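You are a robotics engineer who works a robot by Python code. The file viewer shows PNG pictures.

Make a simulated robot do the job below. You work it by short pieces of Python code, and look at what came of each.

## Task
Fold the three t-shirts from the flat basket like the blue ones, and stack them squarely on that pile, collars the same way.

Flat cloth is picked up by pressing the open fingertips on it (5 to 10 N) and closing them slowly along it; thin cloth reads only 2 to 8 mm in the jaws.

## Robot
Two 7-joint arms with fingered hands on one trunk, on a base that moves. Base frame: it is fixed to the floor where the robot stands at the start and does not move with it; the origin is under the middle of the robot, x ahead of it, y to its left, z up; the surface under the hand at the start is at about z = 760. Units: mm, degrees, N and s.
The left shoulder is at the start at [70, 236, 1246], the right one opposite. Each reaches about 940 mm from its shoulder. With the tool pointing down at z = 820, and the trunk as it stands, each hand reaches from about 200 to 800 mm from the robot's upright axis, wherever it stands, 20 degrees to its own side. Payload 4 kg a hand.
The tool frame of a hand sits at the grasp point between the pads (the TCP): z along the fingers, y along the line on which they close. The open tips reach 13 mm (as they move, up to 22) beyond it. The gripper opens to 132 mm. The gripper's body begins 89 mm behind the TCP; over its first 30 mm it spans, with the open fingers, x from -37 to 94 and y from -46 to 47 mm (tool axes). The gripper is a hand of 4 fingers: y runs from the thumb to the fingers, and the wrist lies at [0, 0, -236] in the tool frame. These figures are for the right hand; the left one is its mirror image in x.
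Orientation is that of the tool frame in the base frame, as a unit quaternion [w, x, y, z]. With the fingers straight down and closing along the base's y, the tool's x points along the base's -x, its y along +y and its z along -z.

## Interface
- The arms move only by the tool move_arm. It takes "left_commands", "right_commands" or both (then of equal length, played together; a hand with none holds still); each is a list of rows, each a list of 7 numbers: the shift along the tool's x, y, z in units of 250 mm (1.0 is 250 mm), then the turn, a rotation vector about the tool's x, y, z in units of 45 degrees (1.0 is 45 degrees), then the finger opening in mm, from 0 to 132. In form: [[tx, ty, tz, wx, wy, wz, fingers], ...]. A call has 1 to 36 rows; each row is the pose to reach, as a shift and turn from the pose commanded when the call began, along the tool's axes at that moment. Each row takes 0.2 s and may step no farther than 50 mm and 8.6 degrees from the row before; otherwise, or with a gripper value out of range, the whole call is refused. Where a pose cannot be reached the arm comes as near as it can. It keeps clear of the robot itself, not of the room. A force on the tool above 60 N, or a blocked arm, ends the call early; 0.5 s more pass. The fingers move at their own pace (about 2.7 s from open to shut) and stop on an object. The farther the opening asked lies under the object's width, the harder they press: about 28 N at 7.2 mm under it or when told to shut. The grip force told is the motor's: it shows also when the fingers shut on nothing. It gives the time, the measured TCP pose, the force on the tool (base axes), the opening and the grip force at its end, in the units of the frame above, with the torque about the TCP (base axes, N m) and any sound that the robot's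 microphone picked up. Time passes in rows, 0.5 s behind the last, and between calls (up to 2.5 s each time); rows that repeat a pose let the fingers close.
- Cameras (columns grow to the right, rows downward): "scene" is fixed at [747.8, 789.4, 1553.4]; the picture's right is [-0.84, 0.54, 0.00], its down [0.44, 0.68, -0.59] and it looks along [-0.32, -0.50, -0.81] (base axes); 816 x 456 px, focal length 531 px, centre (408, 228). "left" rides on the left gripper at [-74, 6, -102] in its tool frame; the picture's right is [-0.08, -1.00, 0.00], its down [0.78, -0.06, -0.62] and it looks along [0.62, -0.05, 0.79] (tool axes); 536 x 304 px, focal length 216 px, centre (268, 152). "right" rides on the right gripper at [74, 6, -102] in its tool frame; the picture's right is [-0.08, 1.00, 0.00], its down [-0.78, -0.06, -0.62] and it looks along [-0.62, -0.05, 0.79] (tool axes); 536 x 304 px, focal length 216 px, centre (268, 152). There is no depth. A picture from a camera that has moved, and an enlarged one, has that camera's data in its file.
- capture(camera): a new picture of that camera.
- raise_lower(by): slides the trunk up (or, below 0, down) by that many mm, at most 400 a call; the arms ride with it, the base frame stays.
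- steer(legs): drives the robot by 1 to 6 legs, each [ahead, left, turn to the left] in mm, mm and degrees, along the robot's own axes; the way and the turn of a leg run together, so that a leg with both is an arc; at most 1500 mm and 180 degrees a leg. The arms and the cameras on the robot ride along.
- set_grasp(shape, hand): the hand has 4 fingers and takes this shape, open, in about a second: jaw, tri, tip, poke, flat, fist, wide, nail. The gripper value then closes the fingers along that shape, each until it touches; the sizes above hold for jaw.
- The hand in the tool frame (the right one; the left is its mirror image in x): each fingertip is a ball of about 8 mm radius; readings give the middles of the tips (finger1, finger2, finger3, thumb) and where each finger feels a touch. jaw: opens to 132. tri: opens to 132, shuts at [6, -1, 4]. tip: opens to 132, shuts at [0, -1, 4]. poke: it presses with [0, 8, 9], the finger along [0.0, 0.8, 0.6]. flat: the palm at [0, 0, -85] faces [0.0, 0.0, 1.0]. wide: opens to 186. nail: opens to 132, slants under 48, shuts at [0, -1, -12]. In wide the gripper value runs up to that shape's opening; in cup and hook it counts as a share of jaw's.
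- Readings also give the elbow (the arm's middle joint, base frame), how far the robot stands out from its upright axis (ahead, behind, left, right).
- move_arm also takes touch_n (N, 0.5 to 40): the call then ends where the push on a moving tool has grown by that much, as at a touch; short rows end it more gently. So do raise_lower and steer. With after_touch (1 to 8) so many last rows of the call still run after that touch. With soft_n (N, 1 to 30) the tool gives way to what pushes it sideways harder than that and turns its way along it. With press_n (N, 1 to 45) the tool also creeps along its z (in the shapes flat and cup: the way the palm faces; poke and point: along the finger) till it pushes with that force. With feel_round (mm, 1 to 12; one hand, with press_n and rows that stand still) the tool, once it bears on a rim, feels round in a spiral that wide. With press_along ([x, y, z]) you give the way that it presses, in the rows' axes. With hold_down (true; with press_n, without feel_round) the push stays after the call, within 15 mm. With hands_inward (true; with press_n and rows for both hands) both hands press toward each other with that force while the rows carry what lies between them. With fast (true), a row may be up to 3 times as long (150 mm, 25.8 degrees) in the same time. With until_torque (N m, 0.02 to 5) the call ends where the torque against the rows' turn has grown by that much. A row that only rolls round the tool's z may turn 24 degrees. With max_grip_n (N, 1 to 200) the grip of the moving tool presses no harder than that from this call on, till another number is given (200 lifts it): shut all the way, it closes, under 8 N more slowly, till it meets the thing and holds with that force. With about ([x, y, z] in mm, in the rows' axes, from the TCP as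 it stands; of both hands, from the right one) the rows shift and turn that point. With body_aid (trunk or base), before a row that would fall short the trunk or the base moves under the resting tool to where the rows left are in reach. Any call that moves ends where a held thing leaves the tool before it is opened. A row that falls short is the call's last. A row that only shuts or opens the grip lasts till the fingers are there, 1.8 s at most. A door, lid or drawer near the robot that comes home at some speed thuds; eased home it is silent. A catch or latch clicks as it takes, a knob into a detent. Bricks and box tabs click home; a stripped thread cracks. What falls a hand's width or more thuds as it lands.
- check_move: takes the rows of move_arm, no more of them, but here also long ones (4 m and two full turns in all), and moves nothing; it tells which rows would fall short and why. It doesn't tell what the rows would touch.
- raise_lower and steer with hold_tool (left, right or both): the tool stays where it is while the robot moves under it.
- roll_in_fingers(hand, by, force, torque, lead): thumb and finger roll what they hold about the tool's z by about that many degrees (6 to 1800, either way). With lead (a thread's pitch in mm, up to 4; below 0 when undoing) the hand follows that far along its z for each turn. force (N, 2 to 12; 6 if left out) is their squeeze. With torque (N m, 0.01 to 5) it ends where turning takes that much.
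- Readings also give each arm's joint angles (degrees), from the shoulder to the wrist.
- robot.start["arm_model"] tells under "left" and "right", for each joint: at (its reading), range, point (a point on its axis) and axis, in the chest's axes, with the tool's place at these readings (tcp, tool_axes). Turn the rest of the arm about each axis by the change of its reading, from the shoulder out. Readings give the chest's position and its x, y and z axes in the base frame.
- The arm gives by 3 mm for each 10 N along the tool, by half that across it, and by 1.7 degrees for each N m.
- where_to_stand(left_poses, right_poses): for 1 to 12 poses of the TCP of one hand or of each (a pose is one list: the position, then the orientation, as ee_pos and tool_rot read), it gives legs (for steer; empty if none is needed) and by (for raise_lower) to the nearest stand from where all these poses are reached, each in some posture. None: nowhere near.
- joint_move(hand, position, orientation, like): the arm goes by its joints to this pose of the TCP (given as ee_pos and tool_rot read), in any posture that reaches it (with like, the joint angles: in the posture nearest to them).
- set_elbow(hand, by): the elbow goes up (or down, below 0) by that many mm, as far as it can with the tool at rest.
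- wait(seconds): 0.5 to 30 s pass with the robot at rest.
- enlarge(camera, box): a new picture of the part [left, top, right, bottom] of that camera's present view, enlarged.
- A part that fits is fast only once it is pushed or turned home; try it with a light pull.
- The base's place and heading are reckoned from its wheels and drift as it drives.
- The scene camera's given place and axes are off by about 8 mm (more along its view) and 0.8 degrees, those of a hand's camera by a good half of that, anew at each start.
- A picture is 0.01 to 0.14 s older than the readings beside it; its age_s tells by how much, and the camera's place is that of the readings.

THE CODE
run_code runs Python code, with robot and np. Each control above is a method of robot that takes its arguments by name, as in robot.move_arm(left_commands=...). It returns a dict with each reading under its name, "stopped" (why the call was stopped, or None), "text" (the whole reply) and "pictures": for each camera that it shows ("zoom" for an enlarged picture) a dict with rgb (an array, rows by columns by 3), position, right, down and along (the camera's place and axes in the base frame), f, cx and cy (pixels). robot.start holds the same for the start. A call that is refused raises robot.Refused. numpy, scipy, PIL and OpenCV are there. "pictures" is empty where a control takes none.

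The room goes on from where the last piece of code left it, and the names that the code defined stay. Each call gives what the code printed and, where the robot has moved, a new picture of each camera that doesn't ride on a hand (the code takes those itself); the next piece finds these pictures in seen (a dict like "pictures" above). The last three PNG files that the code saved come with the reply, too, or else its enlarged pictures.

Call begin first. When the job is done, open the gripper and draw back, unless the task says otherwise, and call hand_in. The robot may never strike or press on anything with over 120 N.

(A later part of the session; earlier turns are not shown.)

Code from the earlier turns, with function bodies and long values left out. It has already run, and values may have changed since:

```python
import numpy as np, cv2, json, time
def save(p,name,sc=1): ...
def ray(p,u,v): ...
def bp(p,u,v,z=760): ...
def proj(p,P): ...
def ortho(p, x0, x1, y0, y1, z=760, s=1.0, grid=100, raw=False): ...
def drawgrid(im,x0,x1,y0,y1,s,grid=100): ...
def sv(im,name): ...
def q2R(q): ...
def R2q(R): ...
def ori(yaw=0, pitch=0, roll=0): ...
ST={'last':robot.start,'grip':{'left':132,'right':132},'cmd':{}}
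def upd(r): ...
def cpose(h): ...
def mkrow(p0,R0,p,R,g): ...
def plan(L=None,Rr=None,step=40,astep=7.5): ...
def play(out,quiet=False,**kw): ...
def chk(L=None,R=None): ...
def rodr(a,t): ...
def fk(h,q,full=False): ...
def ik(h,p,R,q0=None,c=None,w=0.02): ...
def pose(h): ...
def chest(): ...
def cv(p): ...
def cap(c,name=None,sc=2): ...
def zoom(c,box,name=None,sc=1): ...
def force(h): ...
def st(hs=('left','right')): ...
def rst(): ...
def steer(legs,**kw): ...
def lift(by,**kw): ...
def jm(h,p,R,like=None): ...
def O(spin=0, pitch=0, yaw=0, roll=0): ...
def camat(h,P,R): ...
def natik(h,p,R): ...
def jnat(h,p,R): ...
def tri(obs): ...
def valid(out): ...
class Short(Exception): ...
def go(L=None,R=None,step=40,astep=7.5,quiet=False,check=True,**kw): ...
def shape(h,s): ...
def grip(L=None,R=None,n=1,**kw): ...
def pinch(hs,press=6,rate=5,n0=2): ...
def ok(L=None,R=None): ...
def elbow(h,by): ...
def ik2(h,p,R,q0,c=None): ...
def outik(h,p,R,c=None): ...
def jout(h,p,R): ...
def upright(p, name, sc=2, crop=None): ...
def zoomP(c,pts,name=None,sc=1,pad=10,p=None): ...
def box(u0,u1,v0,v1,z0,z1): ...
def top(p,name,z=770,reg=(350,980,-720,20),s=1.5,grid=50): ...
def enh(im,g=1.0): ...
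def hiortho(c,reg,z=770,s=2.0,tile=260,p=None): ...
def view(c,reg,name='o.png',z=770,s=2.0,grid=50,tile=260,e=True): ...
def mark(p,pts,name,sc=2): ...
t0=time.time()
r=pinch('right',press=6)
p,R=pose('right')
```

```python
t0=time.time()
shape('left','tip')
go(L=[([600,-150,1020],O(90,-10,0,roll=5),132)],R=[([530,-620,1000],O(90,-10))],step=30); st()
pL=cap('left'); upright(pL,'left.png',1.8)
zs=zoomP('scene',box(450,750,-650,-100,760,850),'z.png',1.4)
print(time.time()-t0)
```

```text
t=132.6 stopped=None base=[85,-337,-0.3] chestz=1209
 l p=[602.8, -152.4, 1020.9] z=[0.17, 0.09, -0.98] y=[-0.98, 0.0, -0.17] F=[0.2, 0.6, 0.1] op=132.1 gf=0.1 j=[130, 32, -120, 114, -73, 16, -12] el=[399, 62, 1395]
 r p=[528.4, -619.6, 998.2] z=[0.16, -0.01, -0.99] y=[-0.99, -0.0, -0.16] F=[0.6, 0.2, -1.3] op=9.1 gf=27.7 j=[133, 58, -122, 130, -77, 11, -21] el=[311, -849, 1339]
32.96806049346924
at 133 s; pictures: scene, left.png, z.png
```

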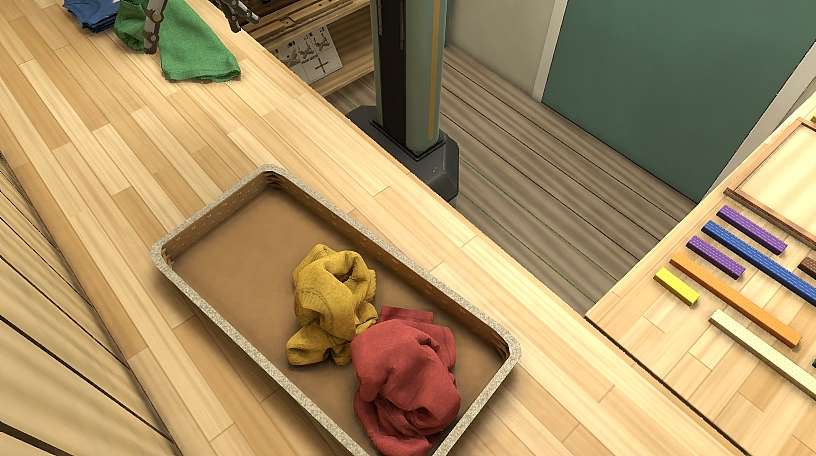

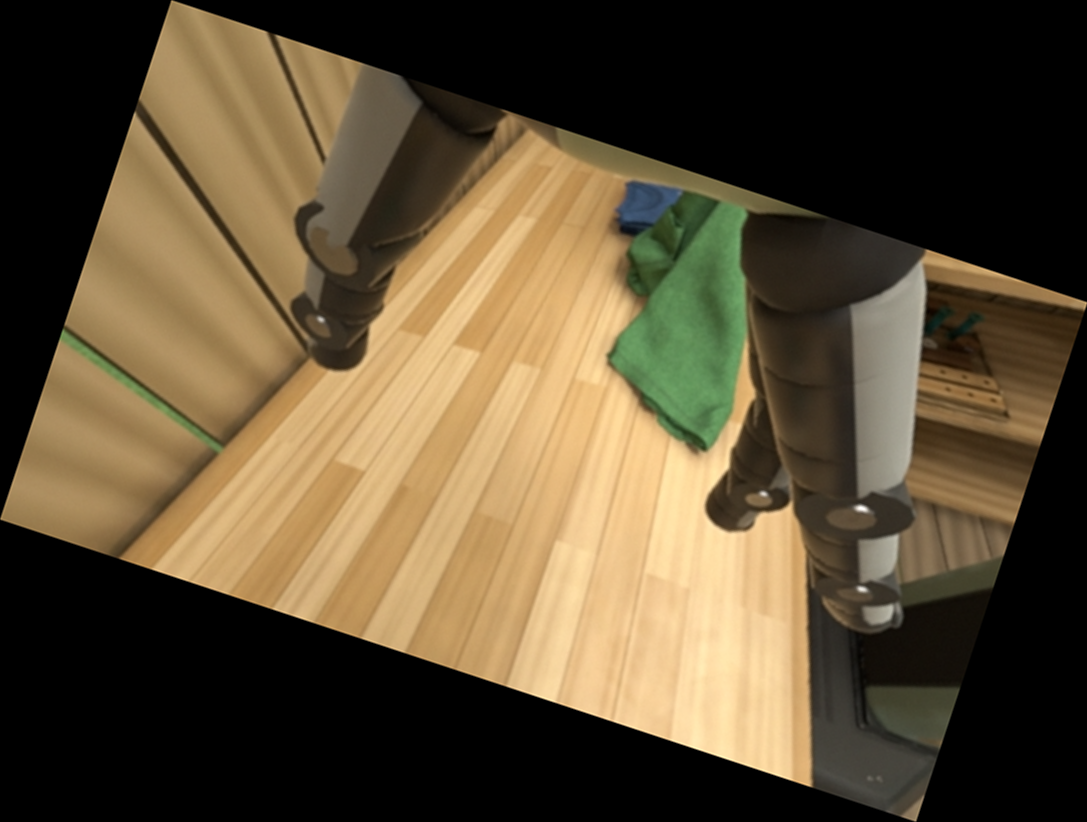

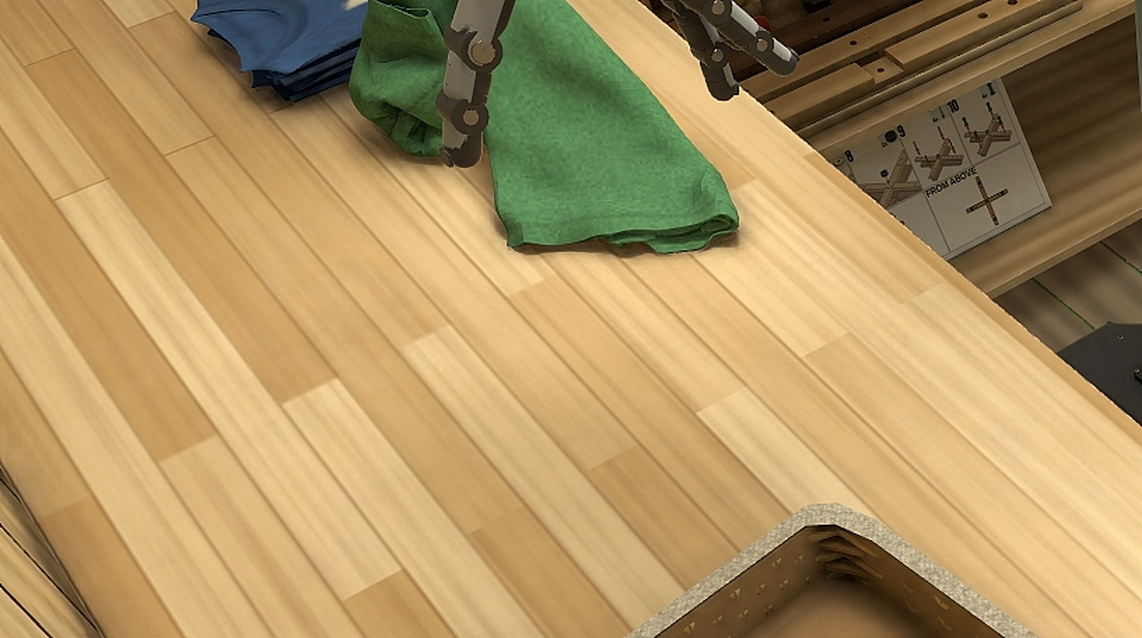

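```python
t0=time.time()
go(L=[([600,-50,1000],O(90,-45,-20),132)],R=[([640,-480,1120],O(90,-30))],step=40)
lift(200)
VL=O(90,-65,-35)
go(L=[([640,-60,1130],VL,132)],R=[([680,-450,1350],O(90,-40))],step=40); st()
def hang(c,P,name,sc=1.6,h=620,w=130):
    zr=zoomP(c,box(P[0]-w,P[0]+w,P[1]-30,P[1]+30,max(760,P[2]-h),P[2]+20)); return upright(zr,name,sc)
q=hang('left',pose('right')[0],'left.png')
zs=zoomP('scene',box(560,800,-550,-330,760,950),'z.png',1.2)
print(time.time()-t0)
```

```text
t=140.4 stopped=None base=[85,-337,-0.3] chestz=1405
 l p=[640.8, -61.0, 1130.1] z=[0.74, -0.52, -0.43] y=[-0.35, 0.24, -0.9] F=[1.0, 0.8, -1.0] op=132.1 gf=0.1 j=[104, 86, -135, 123, 2, -4, -105] el=[201, 244, 1394]
 r p=[677.3, -451.4, 1351.4] z=[0.64, 0.0, -0.76] y=[-0.76, -0.01, -0.64] F=[0.4, -0.6, -1.1] op=9.2 gf=28.3 j=[140, 29, -114, 116, -68, -1, -5] el=[364, -712, 1639]
52.3387656211853
at 141 s; pictures: scene, left.png, z.png
```

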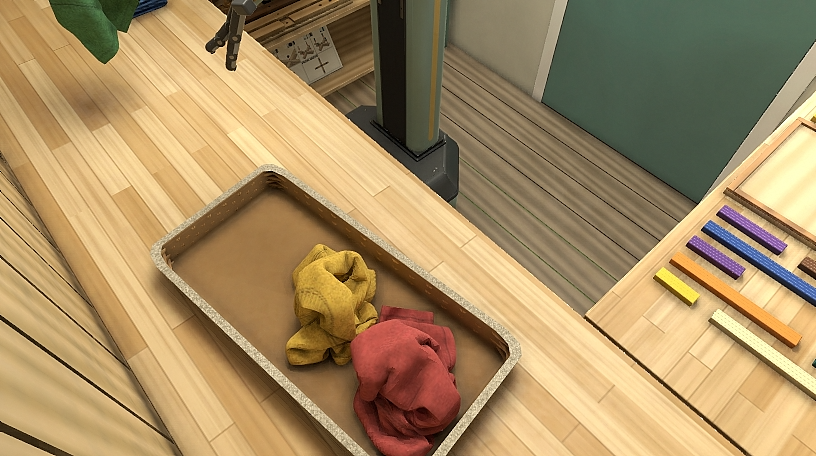

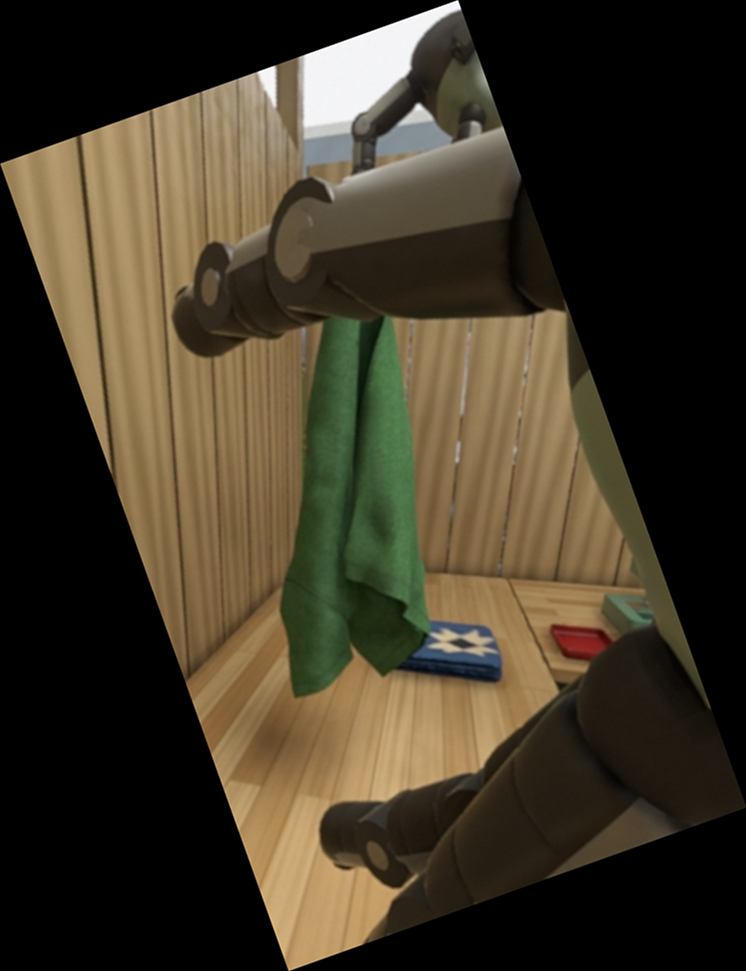

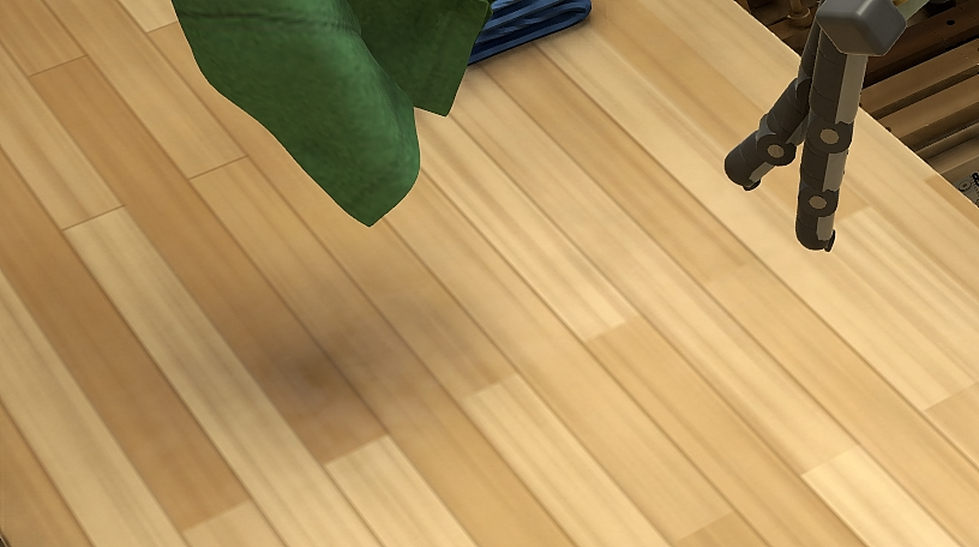

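```python
t0=time.time()
print(tri([(q,296,696),(zs,370/1.2,226/1.2)]))
go(L=[([600,-60,1150],O(90,-30,-20),132)],R=[([620,-330,1300],O(90,-35))],step=40)
go(R=[([600,-370,1230],O(90,-30)),([580,-480,1150],O(90,-25)),([570,-560,1100],O(90,-20))],step=30)
lift(-160)
st()
zs=zoomP('scene',box(480,760,-560,-200,760,850),'z.png',1.4)
view('left',(420,800,-620,-150),s=2.0)
print(time.time()-t0)
```

```text
(array([ 728.32503886, -390.94163569,  892.43601066]), [[0.2, -1.1], [1.1, 1.7]])
t=149.6 stopped=None base=[85,-337,-0.3] chestz=1247
 l p=[602.6, -63.0, 989.7] z=[0.47, -0.17, -0.87] y=[-0.81, 0.3, -0.5] F=[0.5, 0.4, -0.9] op=132.1 gf=0.1 j=[115, 70, -115, 130, -60, -13, -54] el=[287, 218, 1296]
 r p=[569.5, -560.7, 943.1] z=[0.35, -0.0, -0.94] y=[-0.94, -0.0, -0.35] F=[0.7, -0.0, -0.2] op=9.0 gf=28.0 j=[116, 48, -123, 130, -65, -16, -13] el=[383, -810, 1339]
53.86584234237671
at 150 s; pictures: scene, z.png, o.png
```

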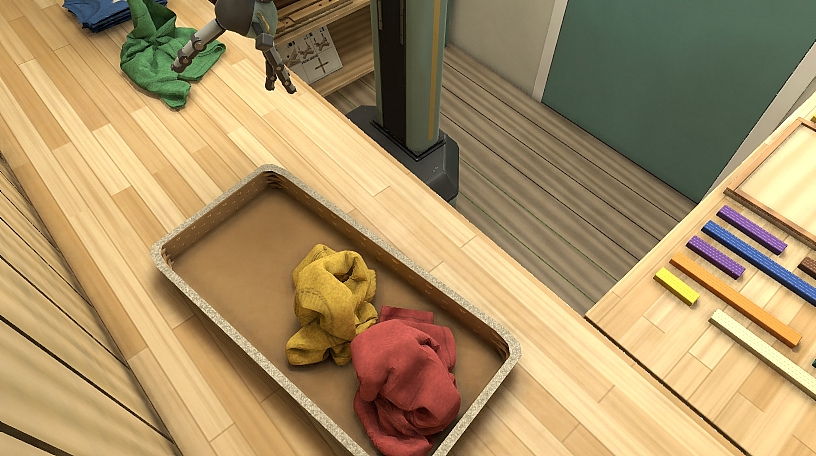

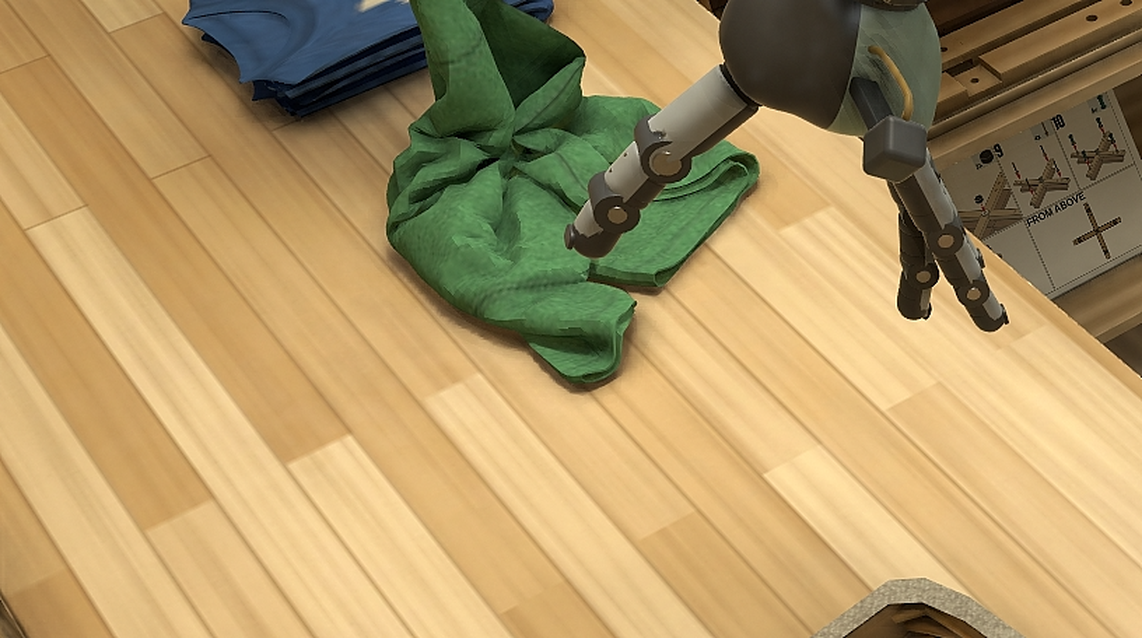

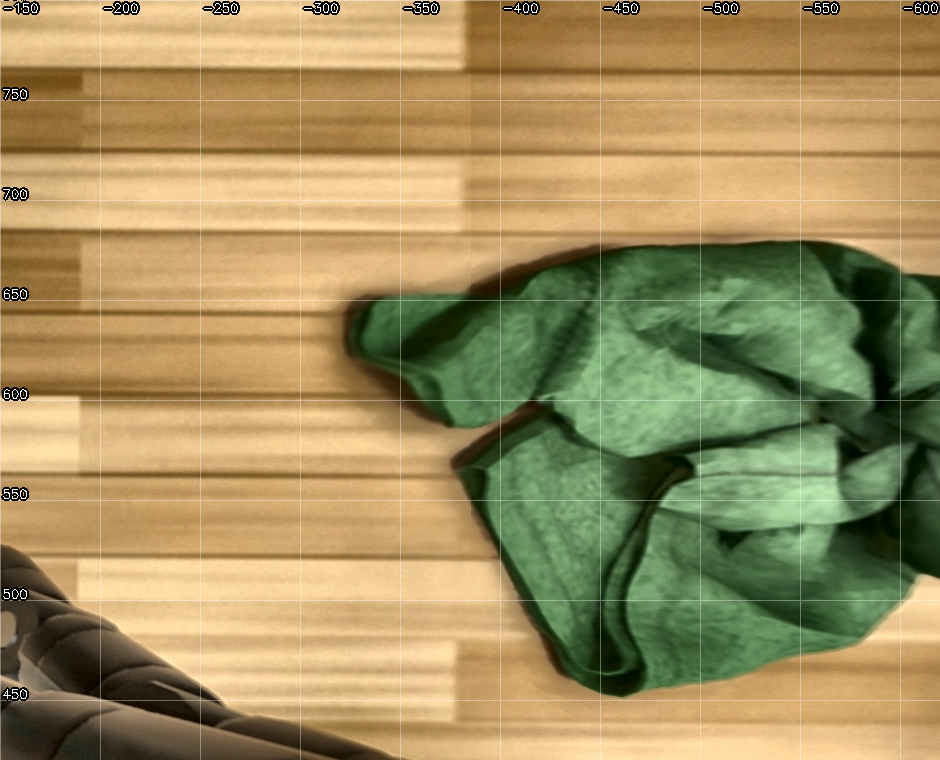

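```python
t0=time.time()
def down_pinch(T,press=6,zc=781,n0=4,rate=6):
    # T: {hand:(xy,R,opening)}; from just above the cloth: press and close slowly
    a={h:[([t[0][0],t[0][1],zc],t[1],t[2])] for h,t in T.items()}
    go(L=a.get('left'),R=a.get('right'),step=20,quiet=True)
    r=pinch(list(T),press=press,n0=n0,rate=rate)
    for h in T: print(h,'pinched at',np.round(pose(h)[0],1),'op',r[h+'_opening'],'F',np.round(force(h),1),r.get(h+'_touch'))
    return r
go(L=[([620,-250,930],O(90,-5),40),([637,-350,840],O(90,0),40)],step=45); st(['left'])
mark(cap('left'),[[637,-350,765],[665,-350,765],[609,-350,765]],'left.png')
print(time.time()-t0)
```

```text
t=153.0 stopped=None base=[85,-337,-0.3] chestz=1245
 l p=[635.2, -349.5, 839.9] z=[0.0, -0.0, -1.0] y=[-1.0, -0.01, -0.0] F=[0.5, -0.5, 0.5] op=40.3 gf=0.0 j=[94, 2, -114, 75, -67, 10, -15] el=[499, -115, 1257]
18.156718969345093
at 153 s; pictures: scene, left.png
```

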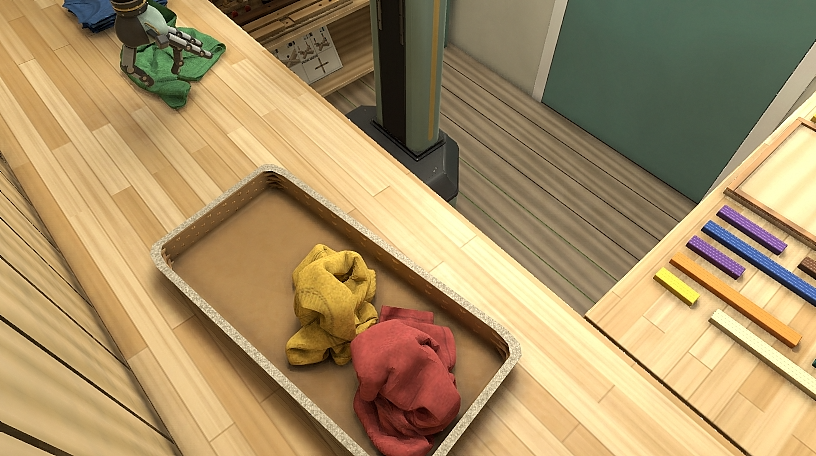

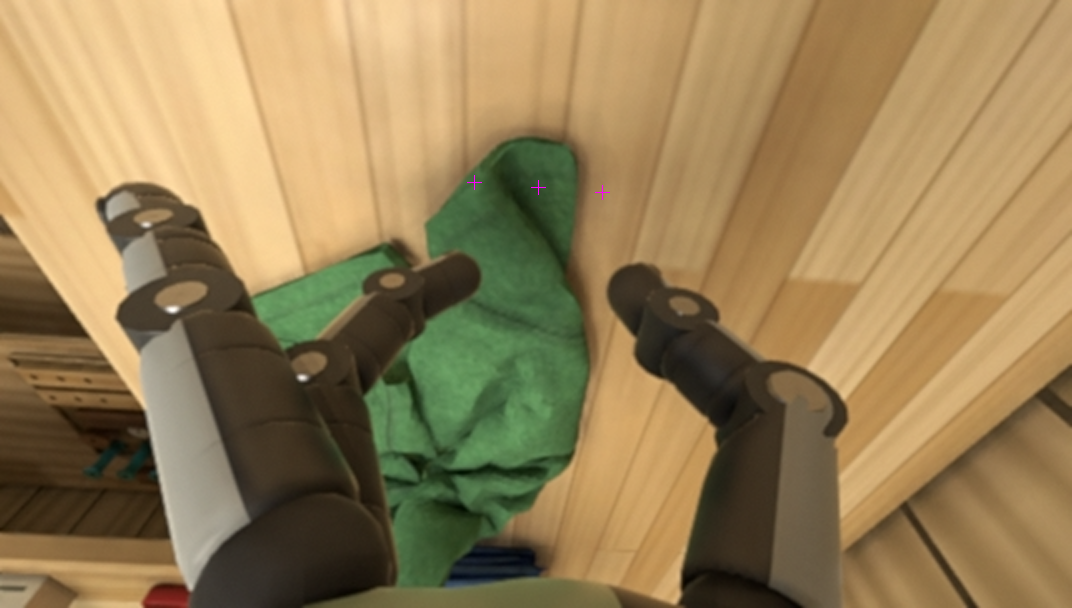

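```python
t0=time.time()
down_pinch({'left':([637,-346],O(90,0),40)})
go(L=[([637,-340,820],O(90,0)),([620,-230,945],O(90,-20))],R=[([570,-560,943],O(90,-20)),([620,-530,945],O(90,-20))],step=35)
lift(170)
go(L=[([660,-160,1250],O(90,-40))],R=[([660,-520,1250],O(90,-40))],step=35); st()
zs=zoomP('scene',box(560,760,-560,-150,760,1050),'z.png',1.4)
upright(cap('left'),'left.png',1.6); upright(cap('right'),'right.png',1.6)
print(time.time()-t0)
```

```text
left pinched at [ 636.  -346.3  772.5] op 11.0 F [0.5 0.9 7.9] [None, None, None, [0.3, -13.6, 12.5]]
t=167.0 stopped=None base=[85,-337,-0.3] chestz=1416
 l p=[658.4, -161.8, 1248.1] z=[0.65, 0.0, -0.76] y=[-0.76, 0.0, -0.65] F=[-0.0, -0.9, -0.5] op=10.1 gf=27.8 j=[125, 40, -114, 128, -70, -20, -5] el=[395, 104, 1565]
 r p=[658.1, -519.1, 1252.2] z=[0.64, -0.0, -0.76] y=[-0.76, -0.0, -0.64] F=[1.1, -1.1, -0.3] op=8.9 gf=28.3 j=[127, 42, -116, 128, -69, -19, -7] el=[380, -783, 1568]
117.36128449440002
at 169 s; pictures: scene, z.png, left.png, right.png
```

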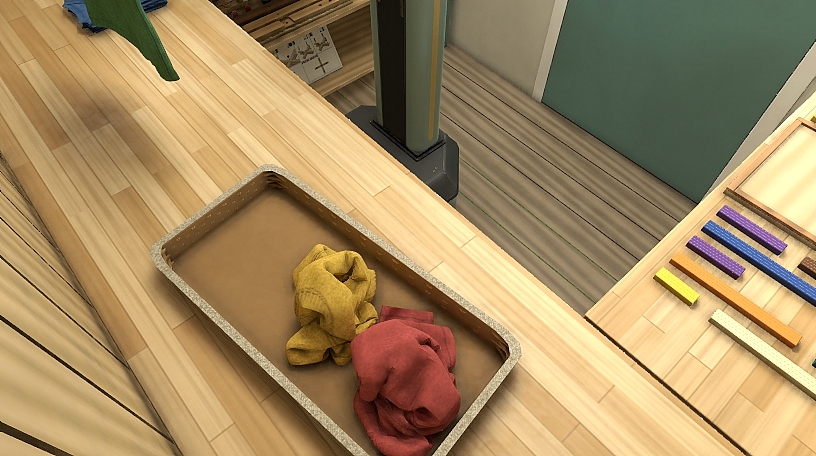

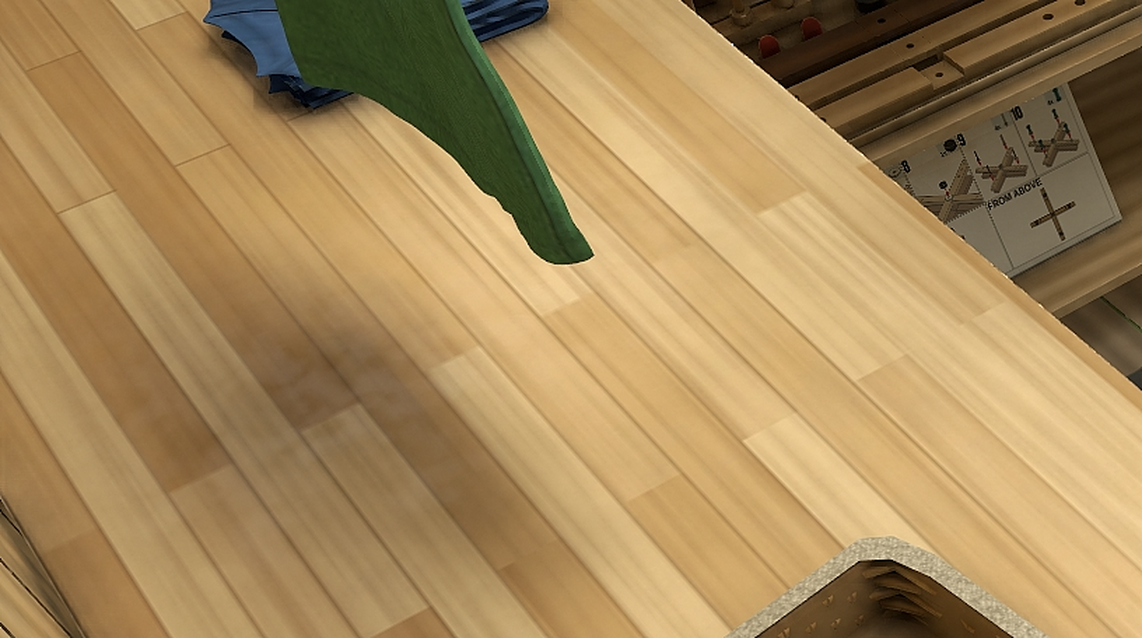

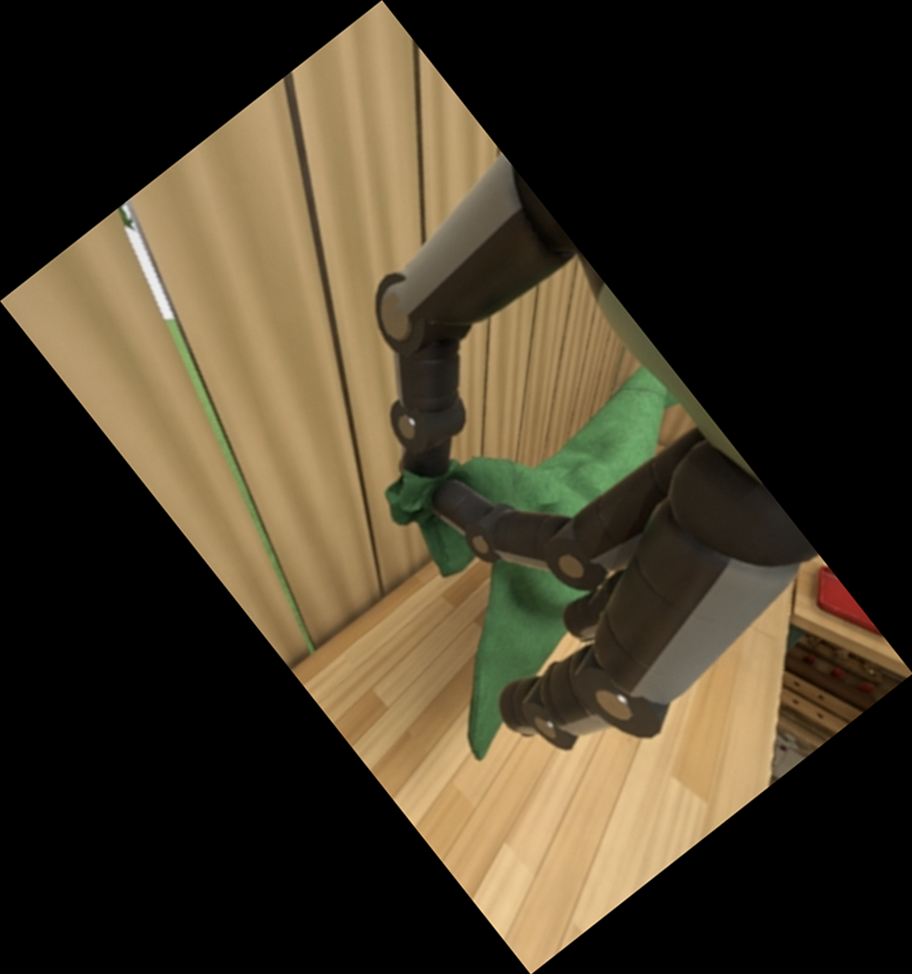

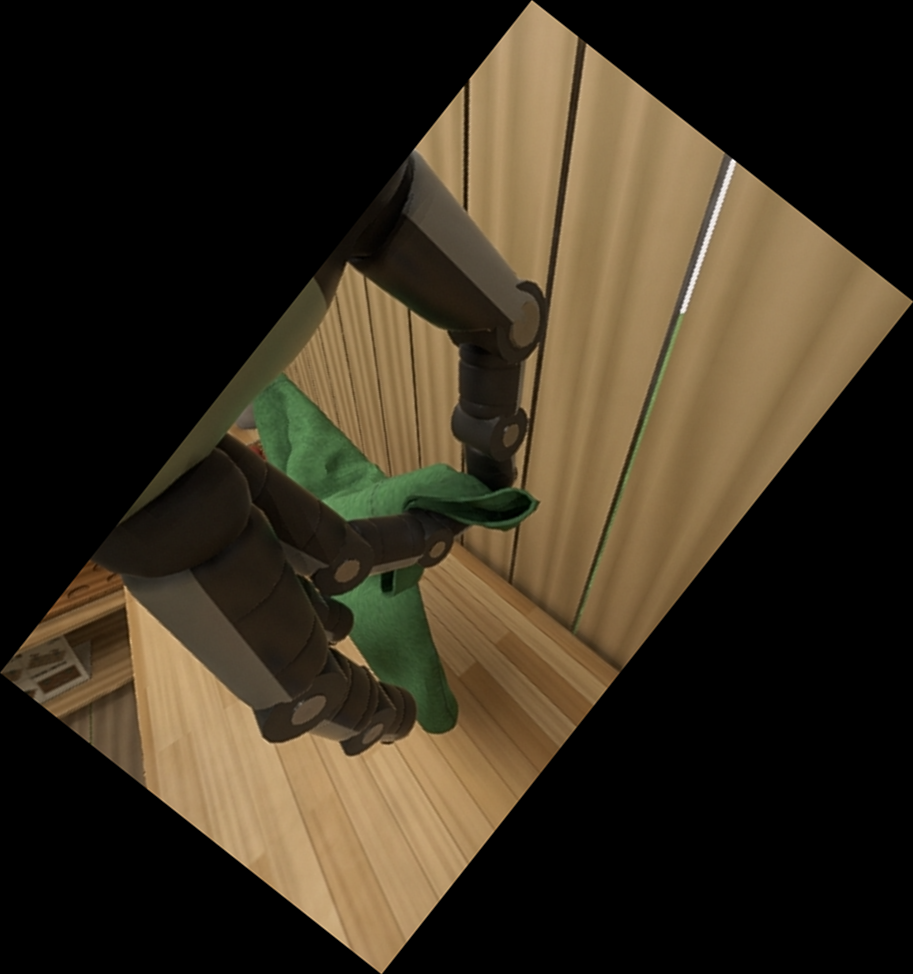

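```python
t0=time.time()
r=go(L=[([660,-115,1250],O(90,-40))],R=[([660,-565,1250],O(90,-40))],step=5,touch_n=2.5,quiet=True); st()
zr=zoomP('right',box(640,680,-450,-150,1120,1270)); upright(zr,'right.png',1.6)
zl=zoomP('left',box(640,680,-530,-230,1120,1270)); upright(zl,'left.png',1.6)
print(time.time()-t0)
```

```text
t=171.9 stopped=None base=[85,-337,-0.3] chestz=1415
 l p=[659.1, -116.1, 1251.5] z=[0.65, 0.0, -0.76] y=[-0.76, 0.0, -0.65] F=[0.1, -0.5, -1.0] op=10.1 gf=28.2 j=[126, 49, -116, 129, -68, -20, -14] el=[360, 142, 1553]
 r p=[660.8, -565.2, 1251.4] z=[0.64, -0.0, -0.76] y=[-0.76, -0.0, -0.64] F=[-0.3, 0.2, -0.7] op=8.9 gf=28.2 j=[127, 51, -117, 128, -67, -19, -16] el=[353, -821, 1548]
30.031853914260864
at 172 s; pictures: scene, right.png, left.png
```

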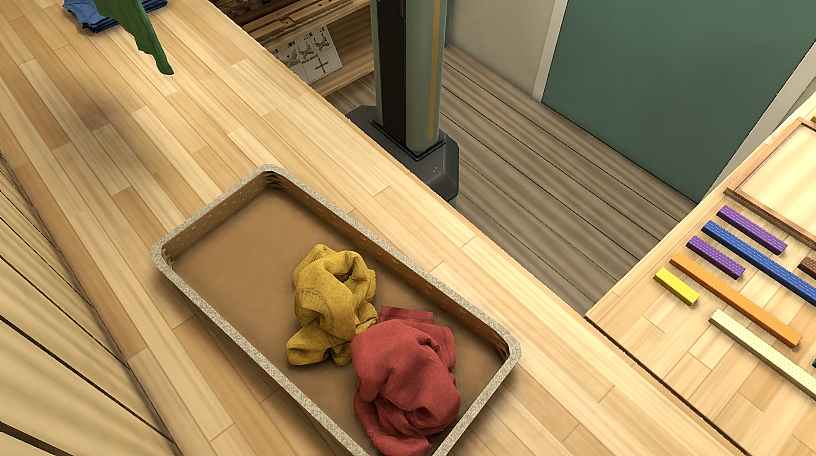

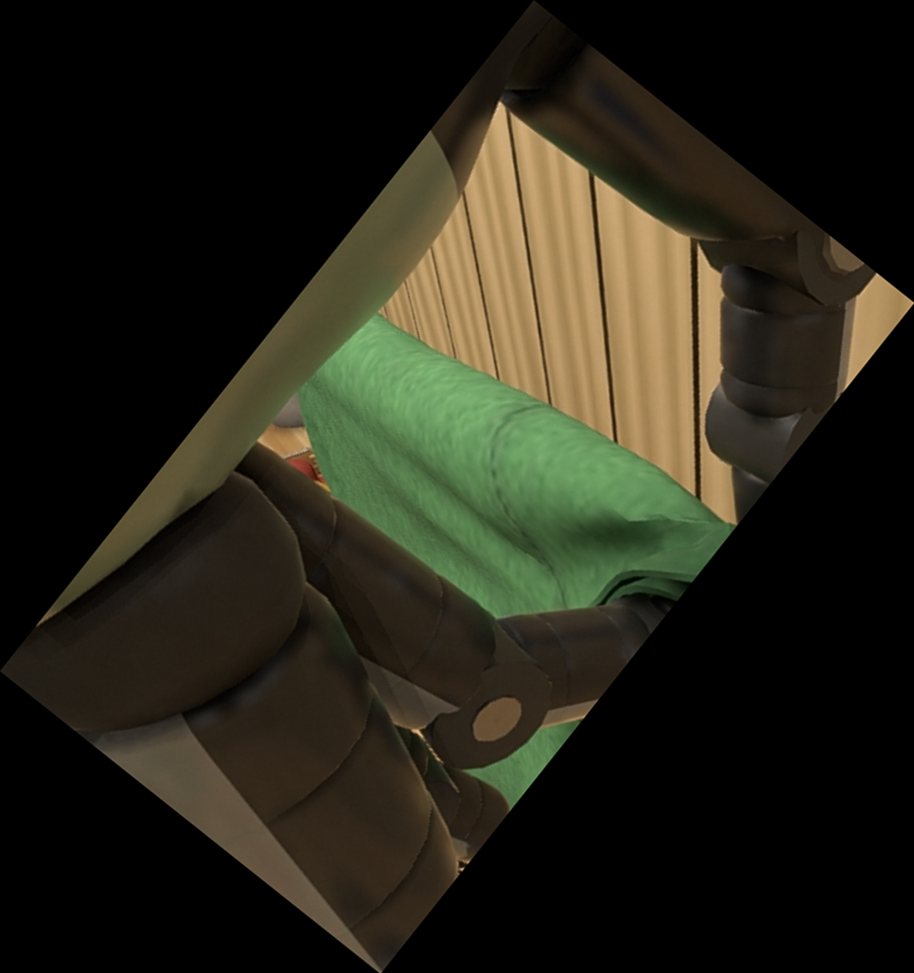

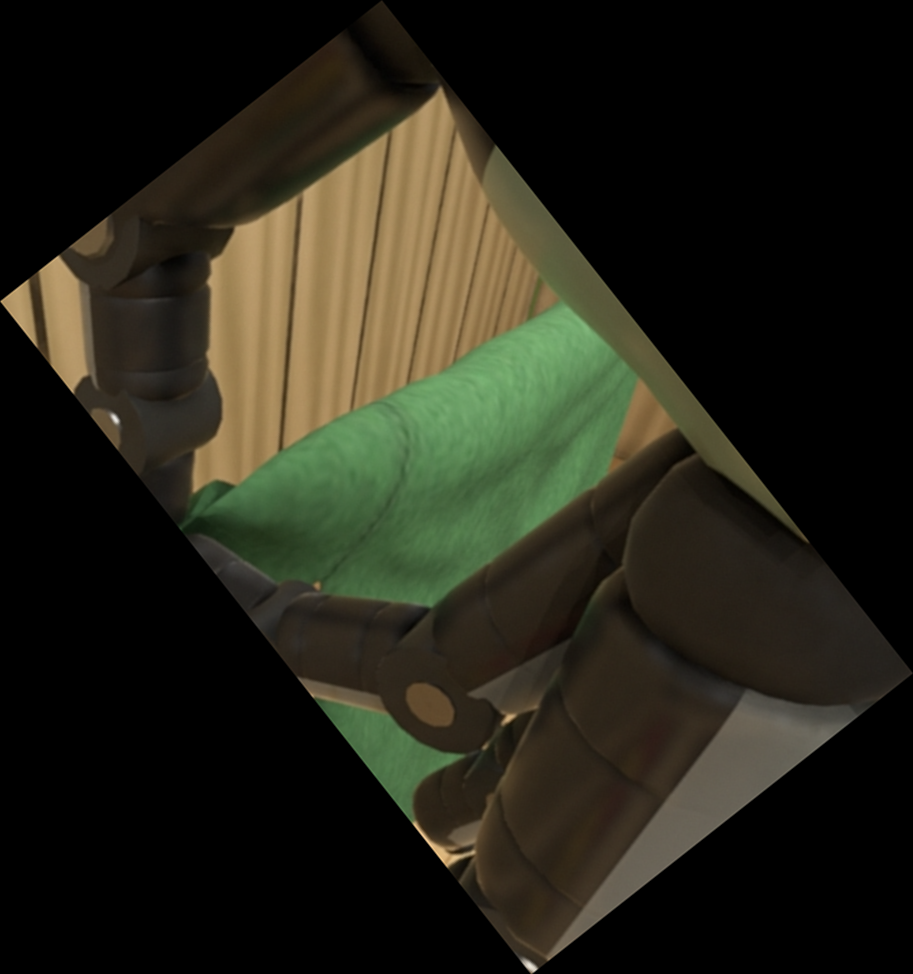

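```python
t0=time.time()
def both(u,z,vc,d,pit,g=None,spin=90):
    return ([u,vc+d/2,z],O(spin,pit),g),([u,vc-d/2,z],O(spin,pit),g)
def go2(ws,**kw):
    return go(L=[w[0] for w in ws],R=[w[1] for w in ws],**kw)
go2([both(860,1270,-340,440,-50)],step=35)
lift(-170)
go2([both(810,1030,-340,440,-40),both(700,900,-340,440,-25),both(580,820,-340,440,-10),both(490,790,-340,440,0)],step=30); st()
zs=zoomP('scene',box(380,860,-600,-100,760,780),'z.png',1.4)
print(time.time()-t0)
```

```text
t=182.6 stopped=None base=[85,-337,-0.3] chestz=1246
 l p=[487.4, -117.7, 791.3] z=[-0.0, -0.0, -1.0] y=[-1.0, 0.0, 0.0] F=[0.1, -0.4, 0.5] op=9.9 gf=28.3 j=[94, 43, -125, 119, -60, -12, -18] el=[424, 121, 1250]
 r p=[490.8, -560.3, 792.2] z=[-0.0, 0.0, -1.0] y=[-1.0, -0.0, 0.0] F=[0.1, -0.2, -0.3] op=9.0 gf=28.4 j=[94, 44, -124, 118, -61, -12, -20] el=[420, -795, 1248]
95.61764550209045
at 183 s; pictures: scene, z.png
```

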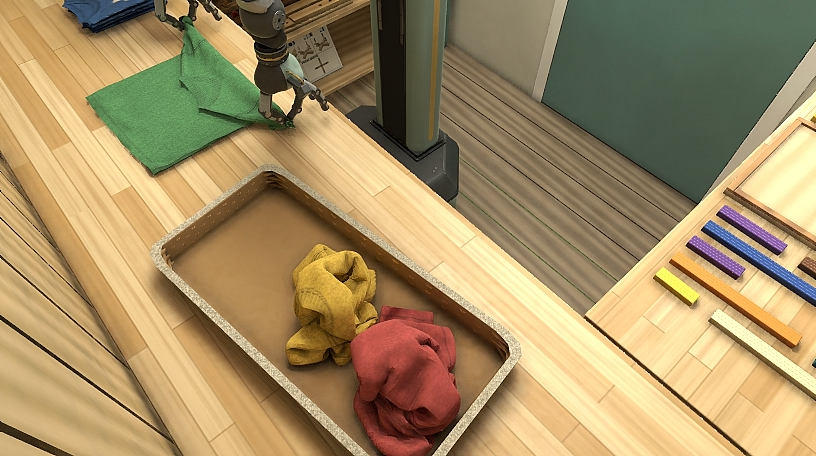

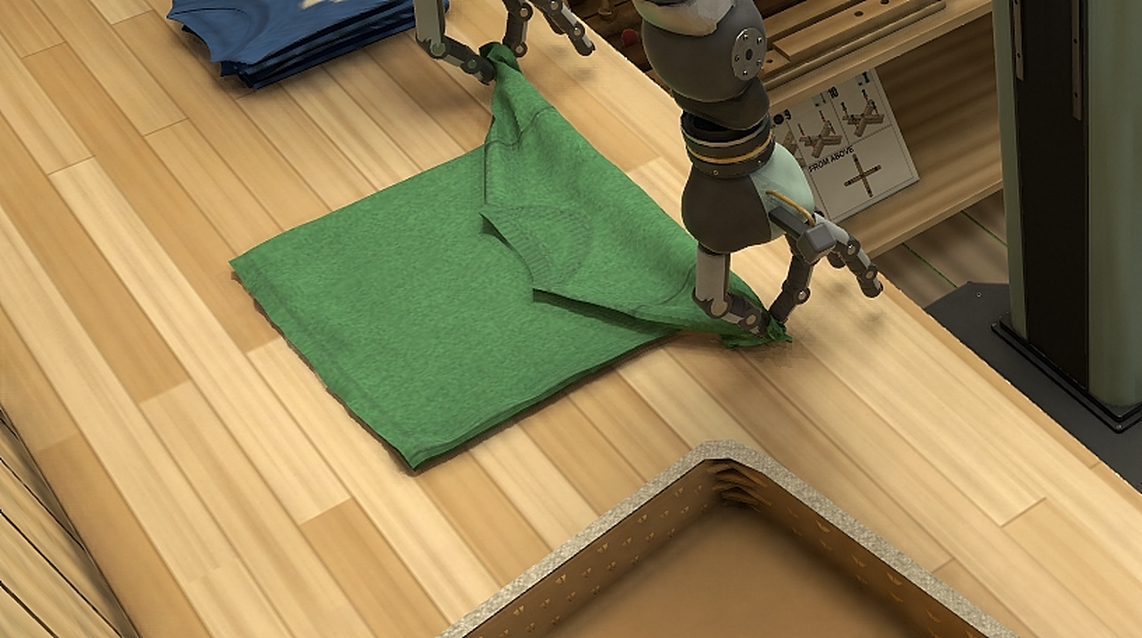

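```python
zs=zoomP('scene',box(520,660,-420,-260,765,770),None,pad=4); sv(cv2.resize(enh(zs['rgb']),None,fx=1.4,fy=1.4,interpolation=cv2.INTER_CUBIC),'z.png')
view('scene',(380,880,-640,-60),s=1.8,z=765,tile=300,e=False)
```

```text
at 183 s; pictures: z.png, o.png
```

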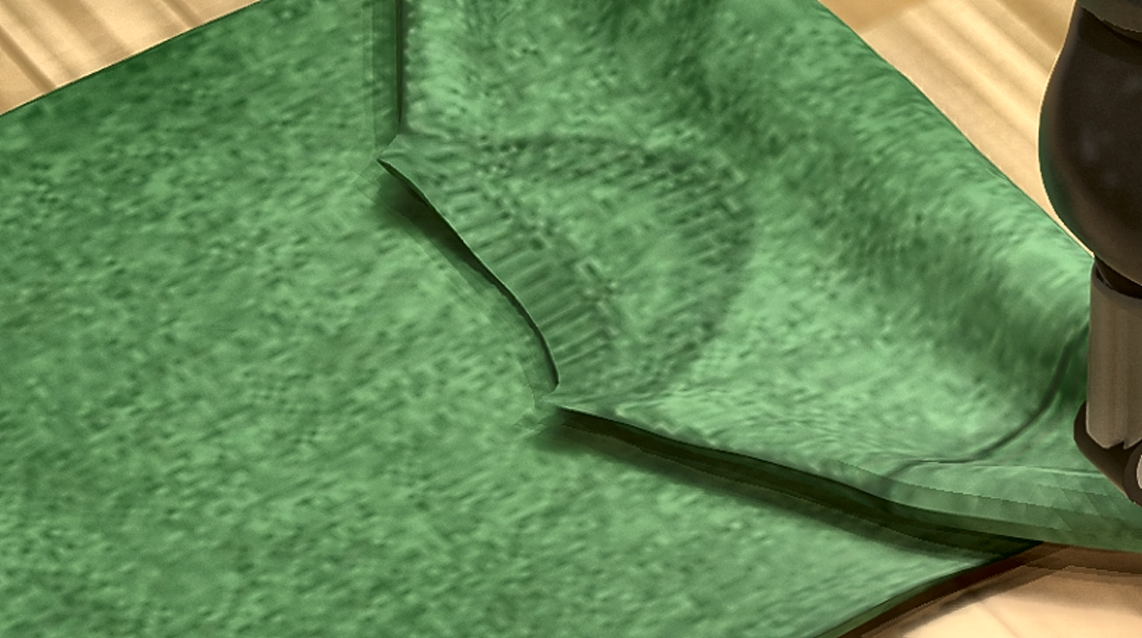

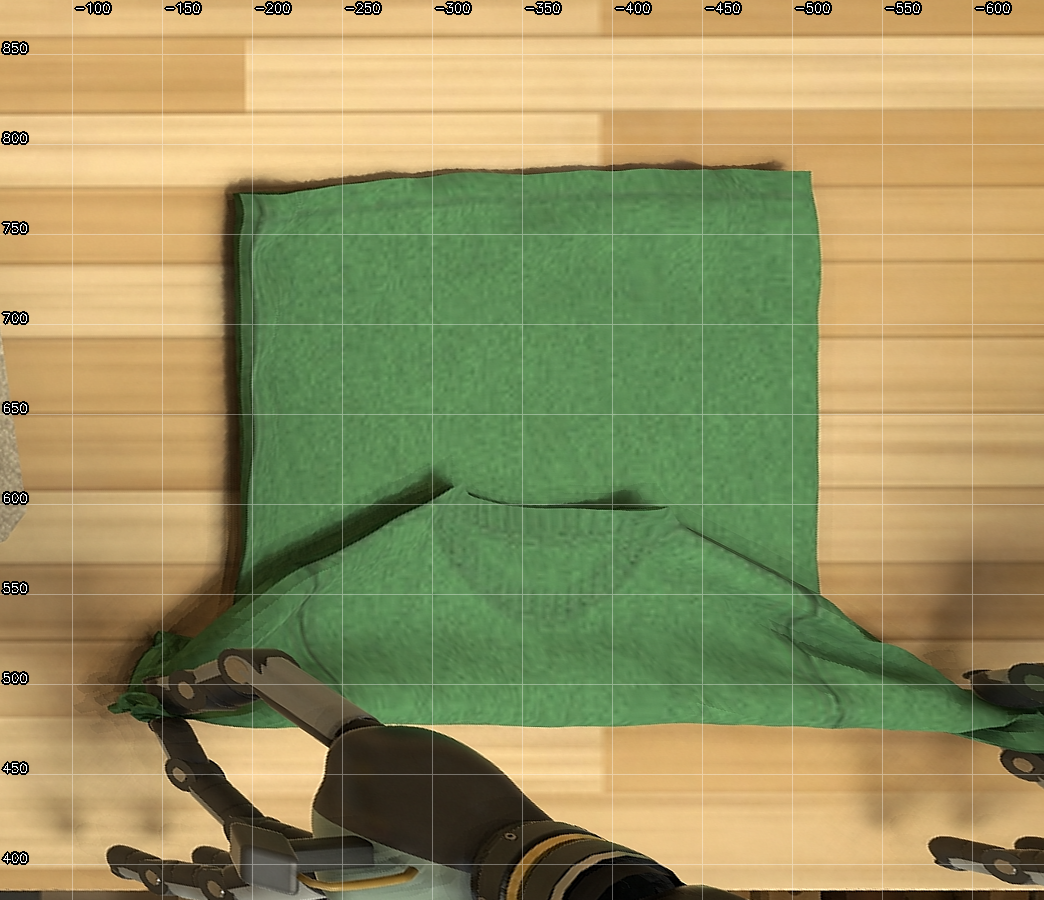

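```python
t0=time.time()
go2([both(480,783,-340,420,0)],step=30)
grip(L=45,R=45)
go2([both(480,830,-340,440,0,50),both(560,900,-340,400,0,45)],step=35)
view('scene',(380,880,-640,-60),s=1.8,z=765,tile=600,e=False)
print(ok(L=[([755,-210,850],O(0+180,-15)),([755,-210,775],O(180,-15))],R=[([765,-480,850],O(0,-15)),([765,-480,775],O(0,-15))]))
print(ok(L=[([755,-210,850],O(90,0)),([755,-210,775],O(90,0))],R=[([765,-480,850],O(90,0)),([765,-480,775],O(90,0))]))
print(time.time()-t0)
```

```text
ok
ok
25.835673093795776
at 187 s; pictures: scene, o.png
```

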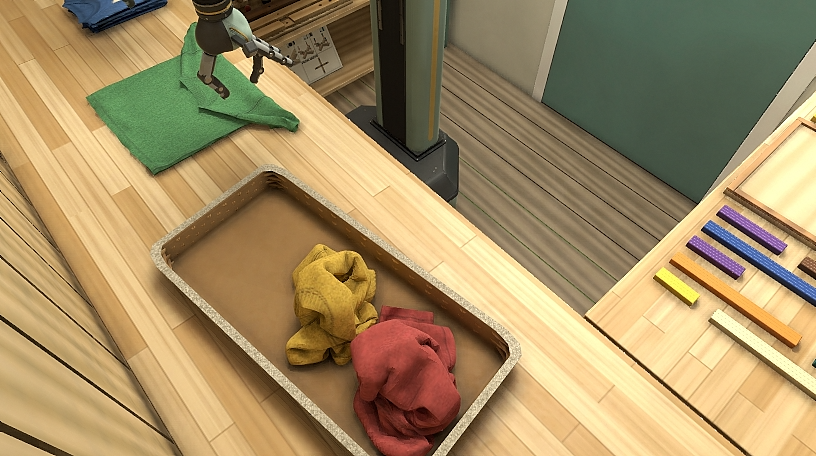

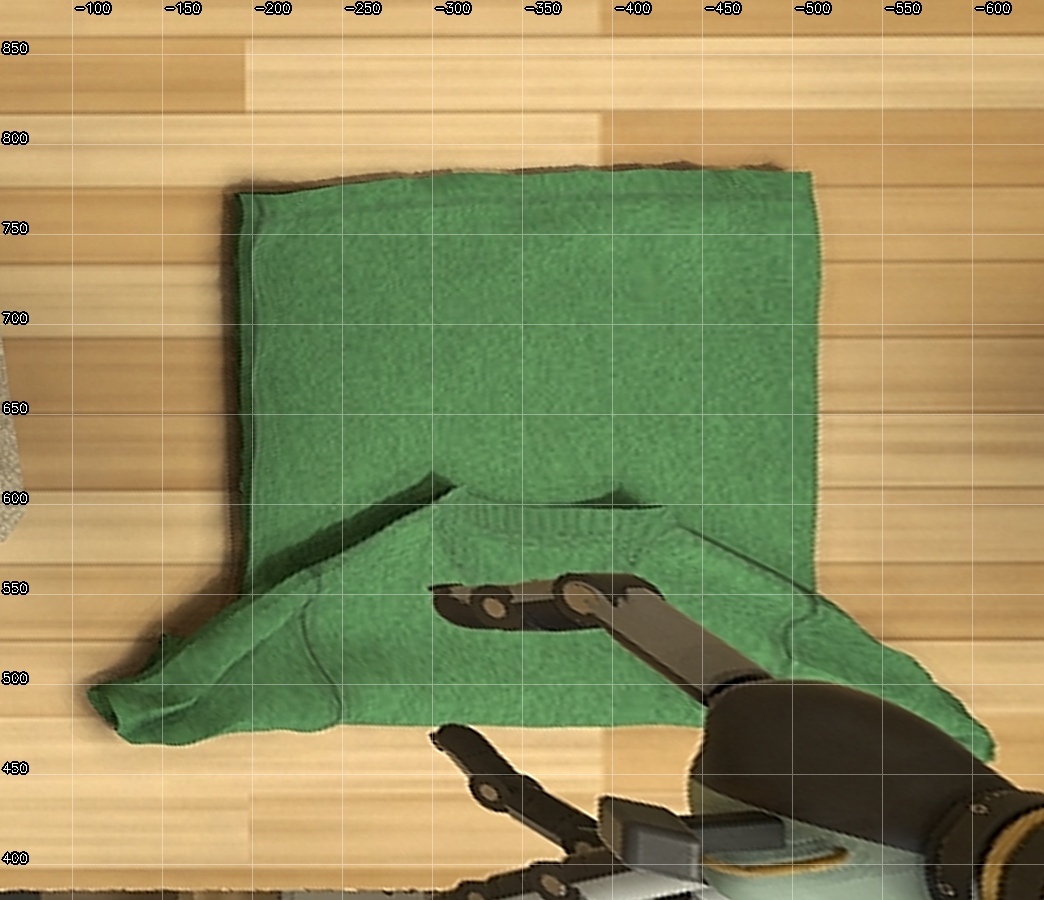

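```python
t0=time.time()
go(L=[([757,-210,840],O(90,0),40)],R=[([768,-490,840],O(90,0),40)],step=45); st()
def dual(regL,regR,name='o.png',z=763,s=3,grid=25,marks=()):
    ims=[]
    for c,reg in(('left',regL),('right',regR)):
        im=drawgrid(ortho(cap(c),*reg,z=z,s=s,raw=True),*reg,s,grid)
        for m in marks: cv2.drawMarker(im,(int((reg[3]-m[1])*s),int((reg[1]-m[0])*s)),(255,0,255),cv2.MARKER_CROSS,12,1)
        ims.append(im)
    sv(np.hstack(ims),name)
def around(p,d=75): return (int(p[0]-d),int(p[0]-d)+2*d,int(p[1]-d),int(p[1]-d)+2*d)
def dualat(pl,pr,**k): dual(around(pl),around(pr),marks=(pl,pr),**k)
dualat([757,-210],[768,-490])
print(time.time()-t0)
```

```text
t=189.0 stopped=None base=[85,-337,-0.3] chestz=1249
 l p=[754.9, -208.3, 842.4] z=[-0.01, -0.0, -1.0] y=[-1.0, 0.01, 0.01] F=[-0.6, 0.8, 0.2] op=39.5 gf=0.0 j=[93, 6, -125, 50, -64, 25, -41] el=[503, -90, 1255]
 r p=[768.1, -493.2, 838.2] z=[-0.0, -0.0, -1.0] y=[-1.0, -0.0, 0.0] F=[0.2, -0.0, -0.5] op=38.7 gf=0.1 j=[92, 6, -127, 45, -64, 27, -46] el=[499, -583, 1244]
4.36098051071167
at 189 s; pictures: scene, o.png
```

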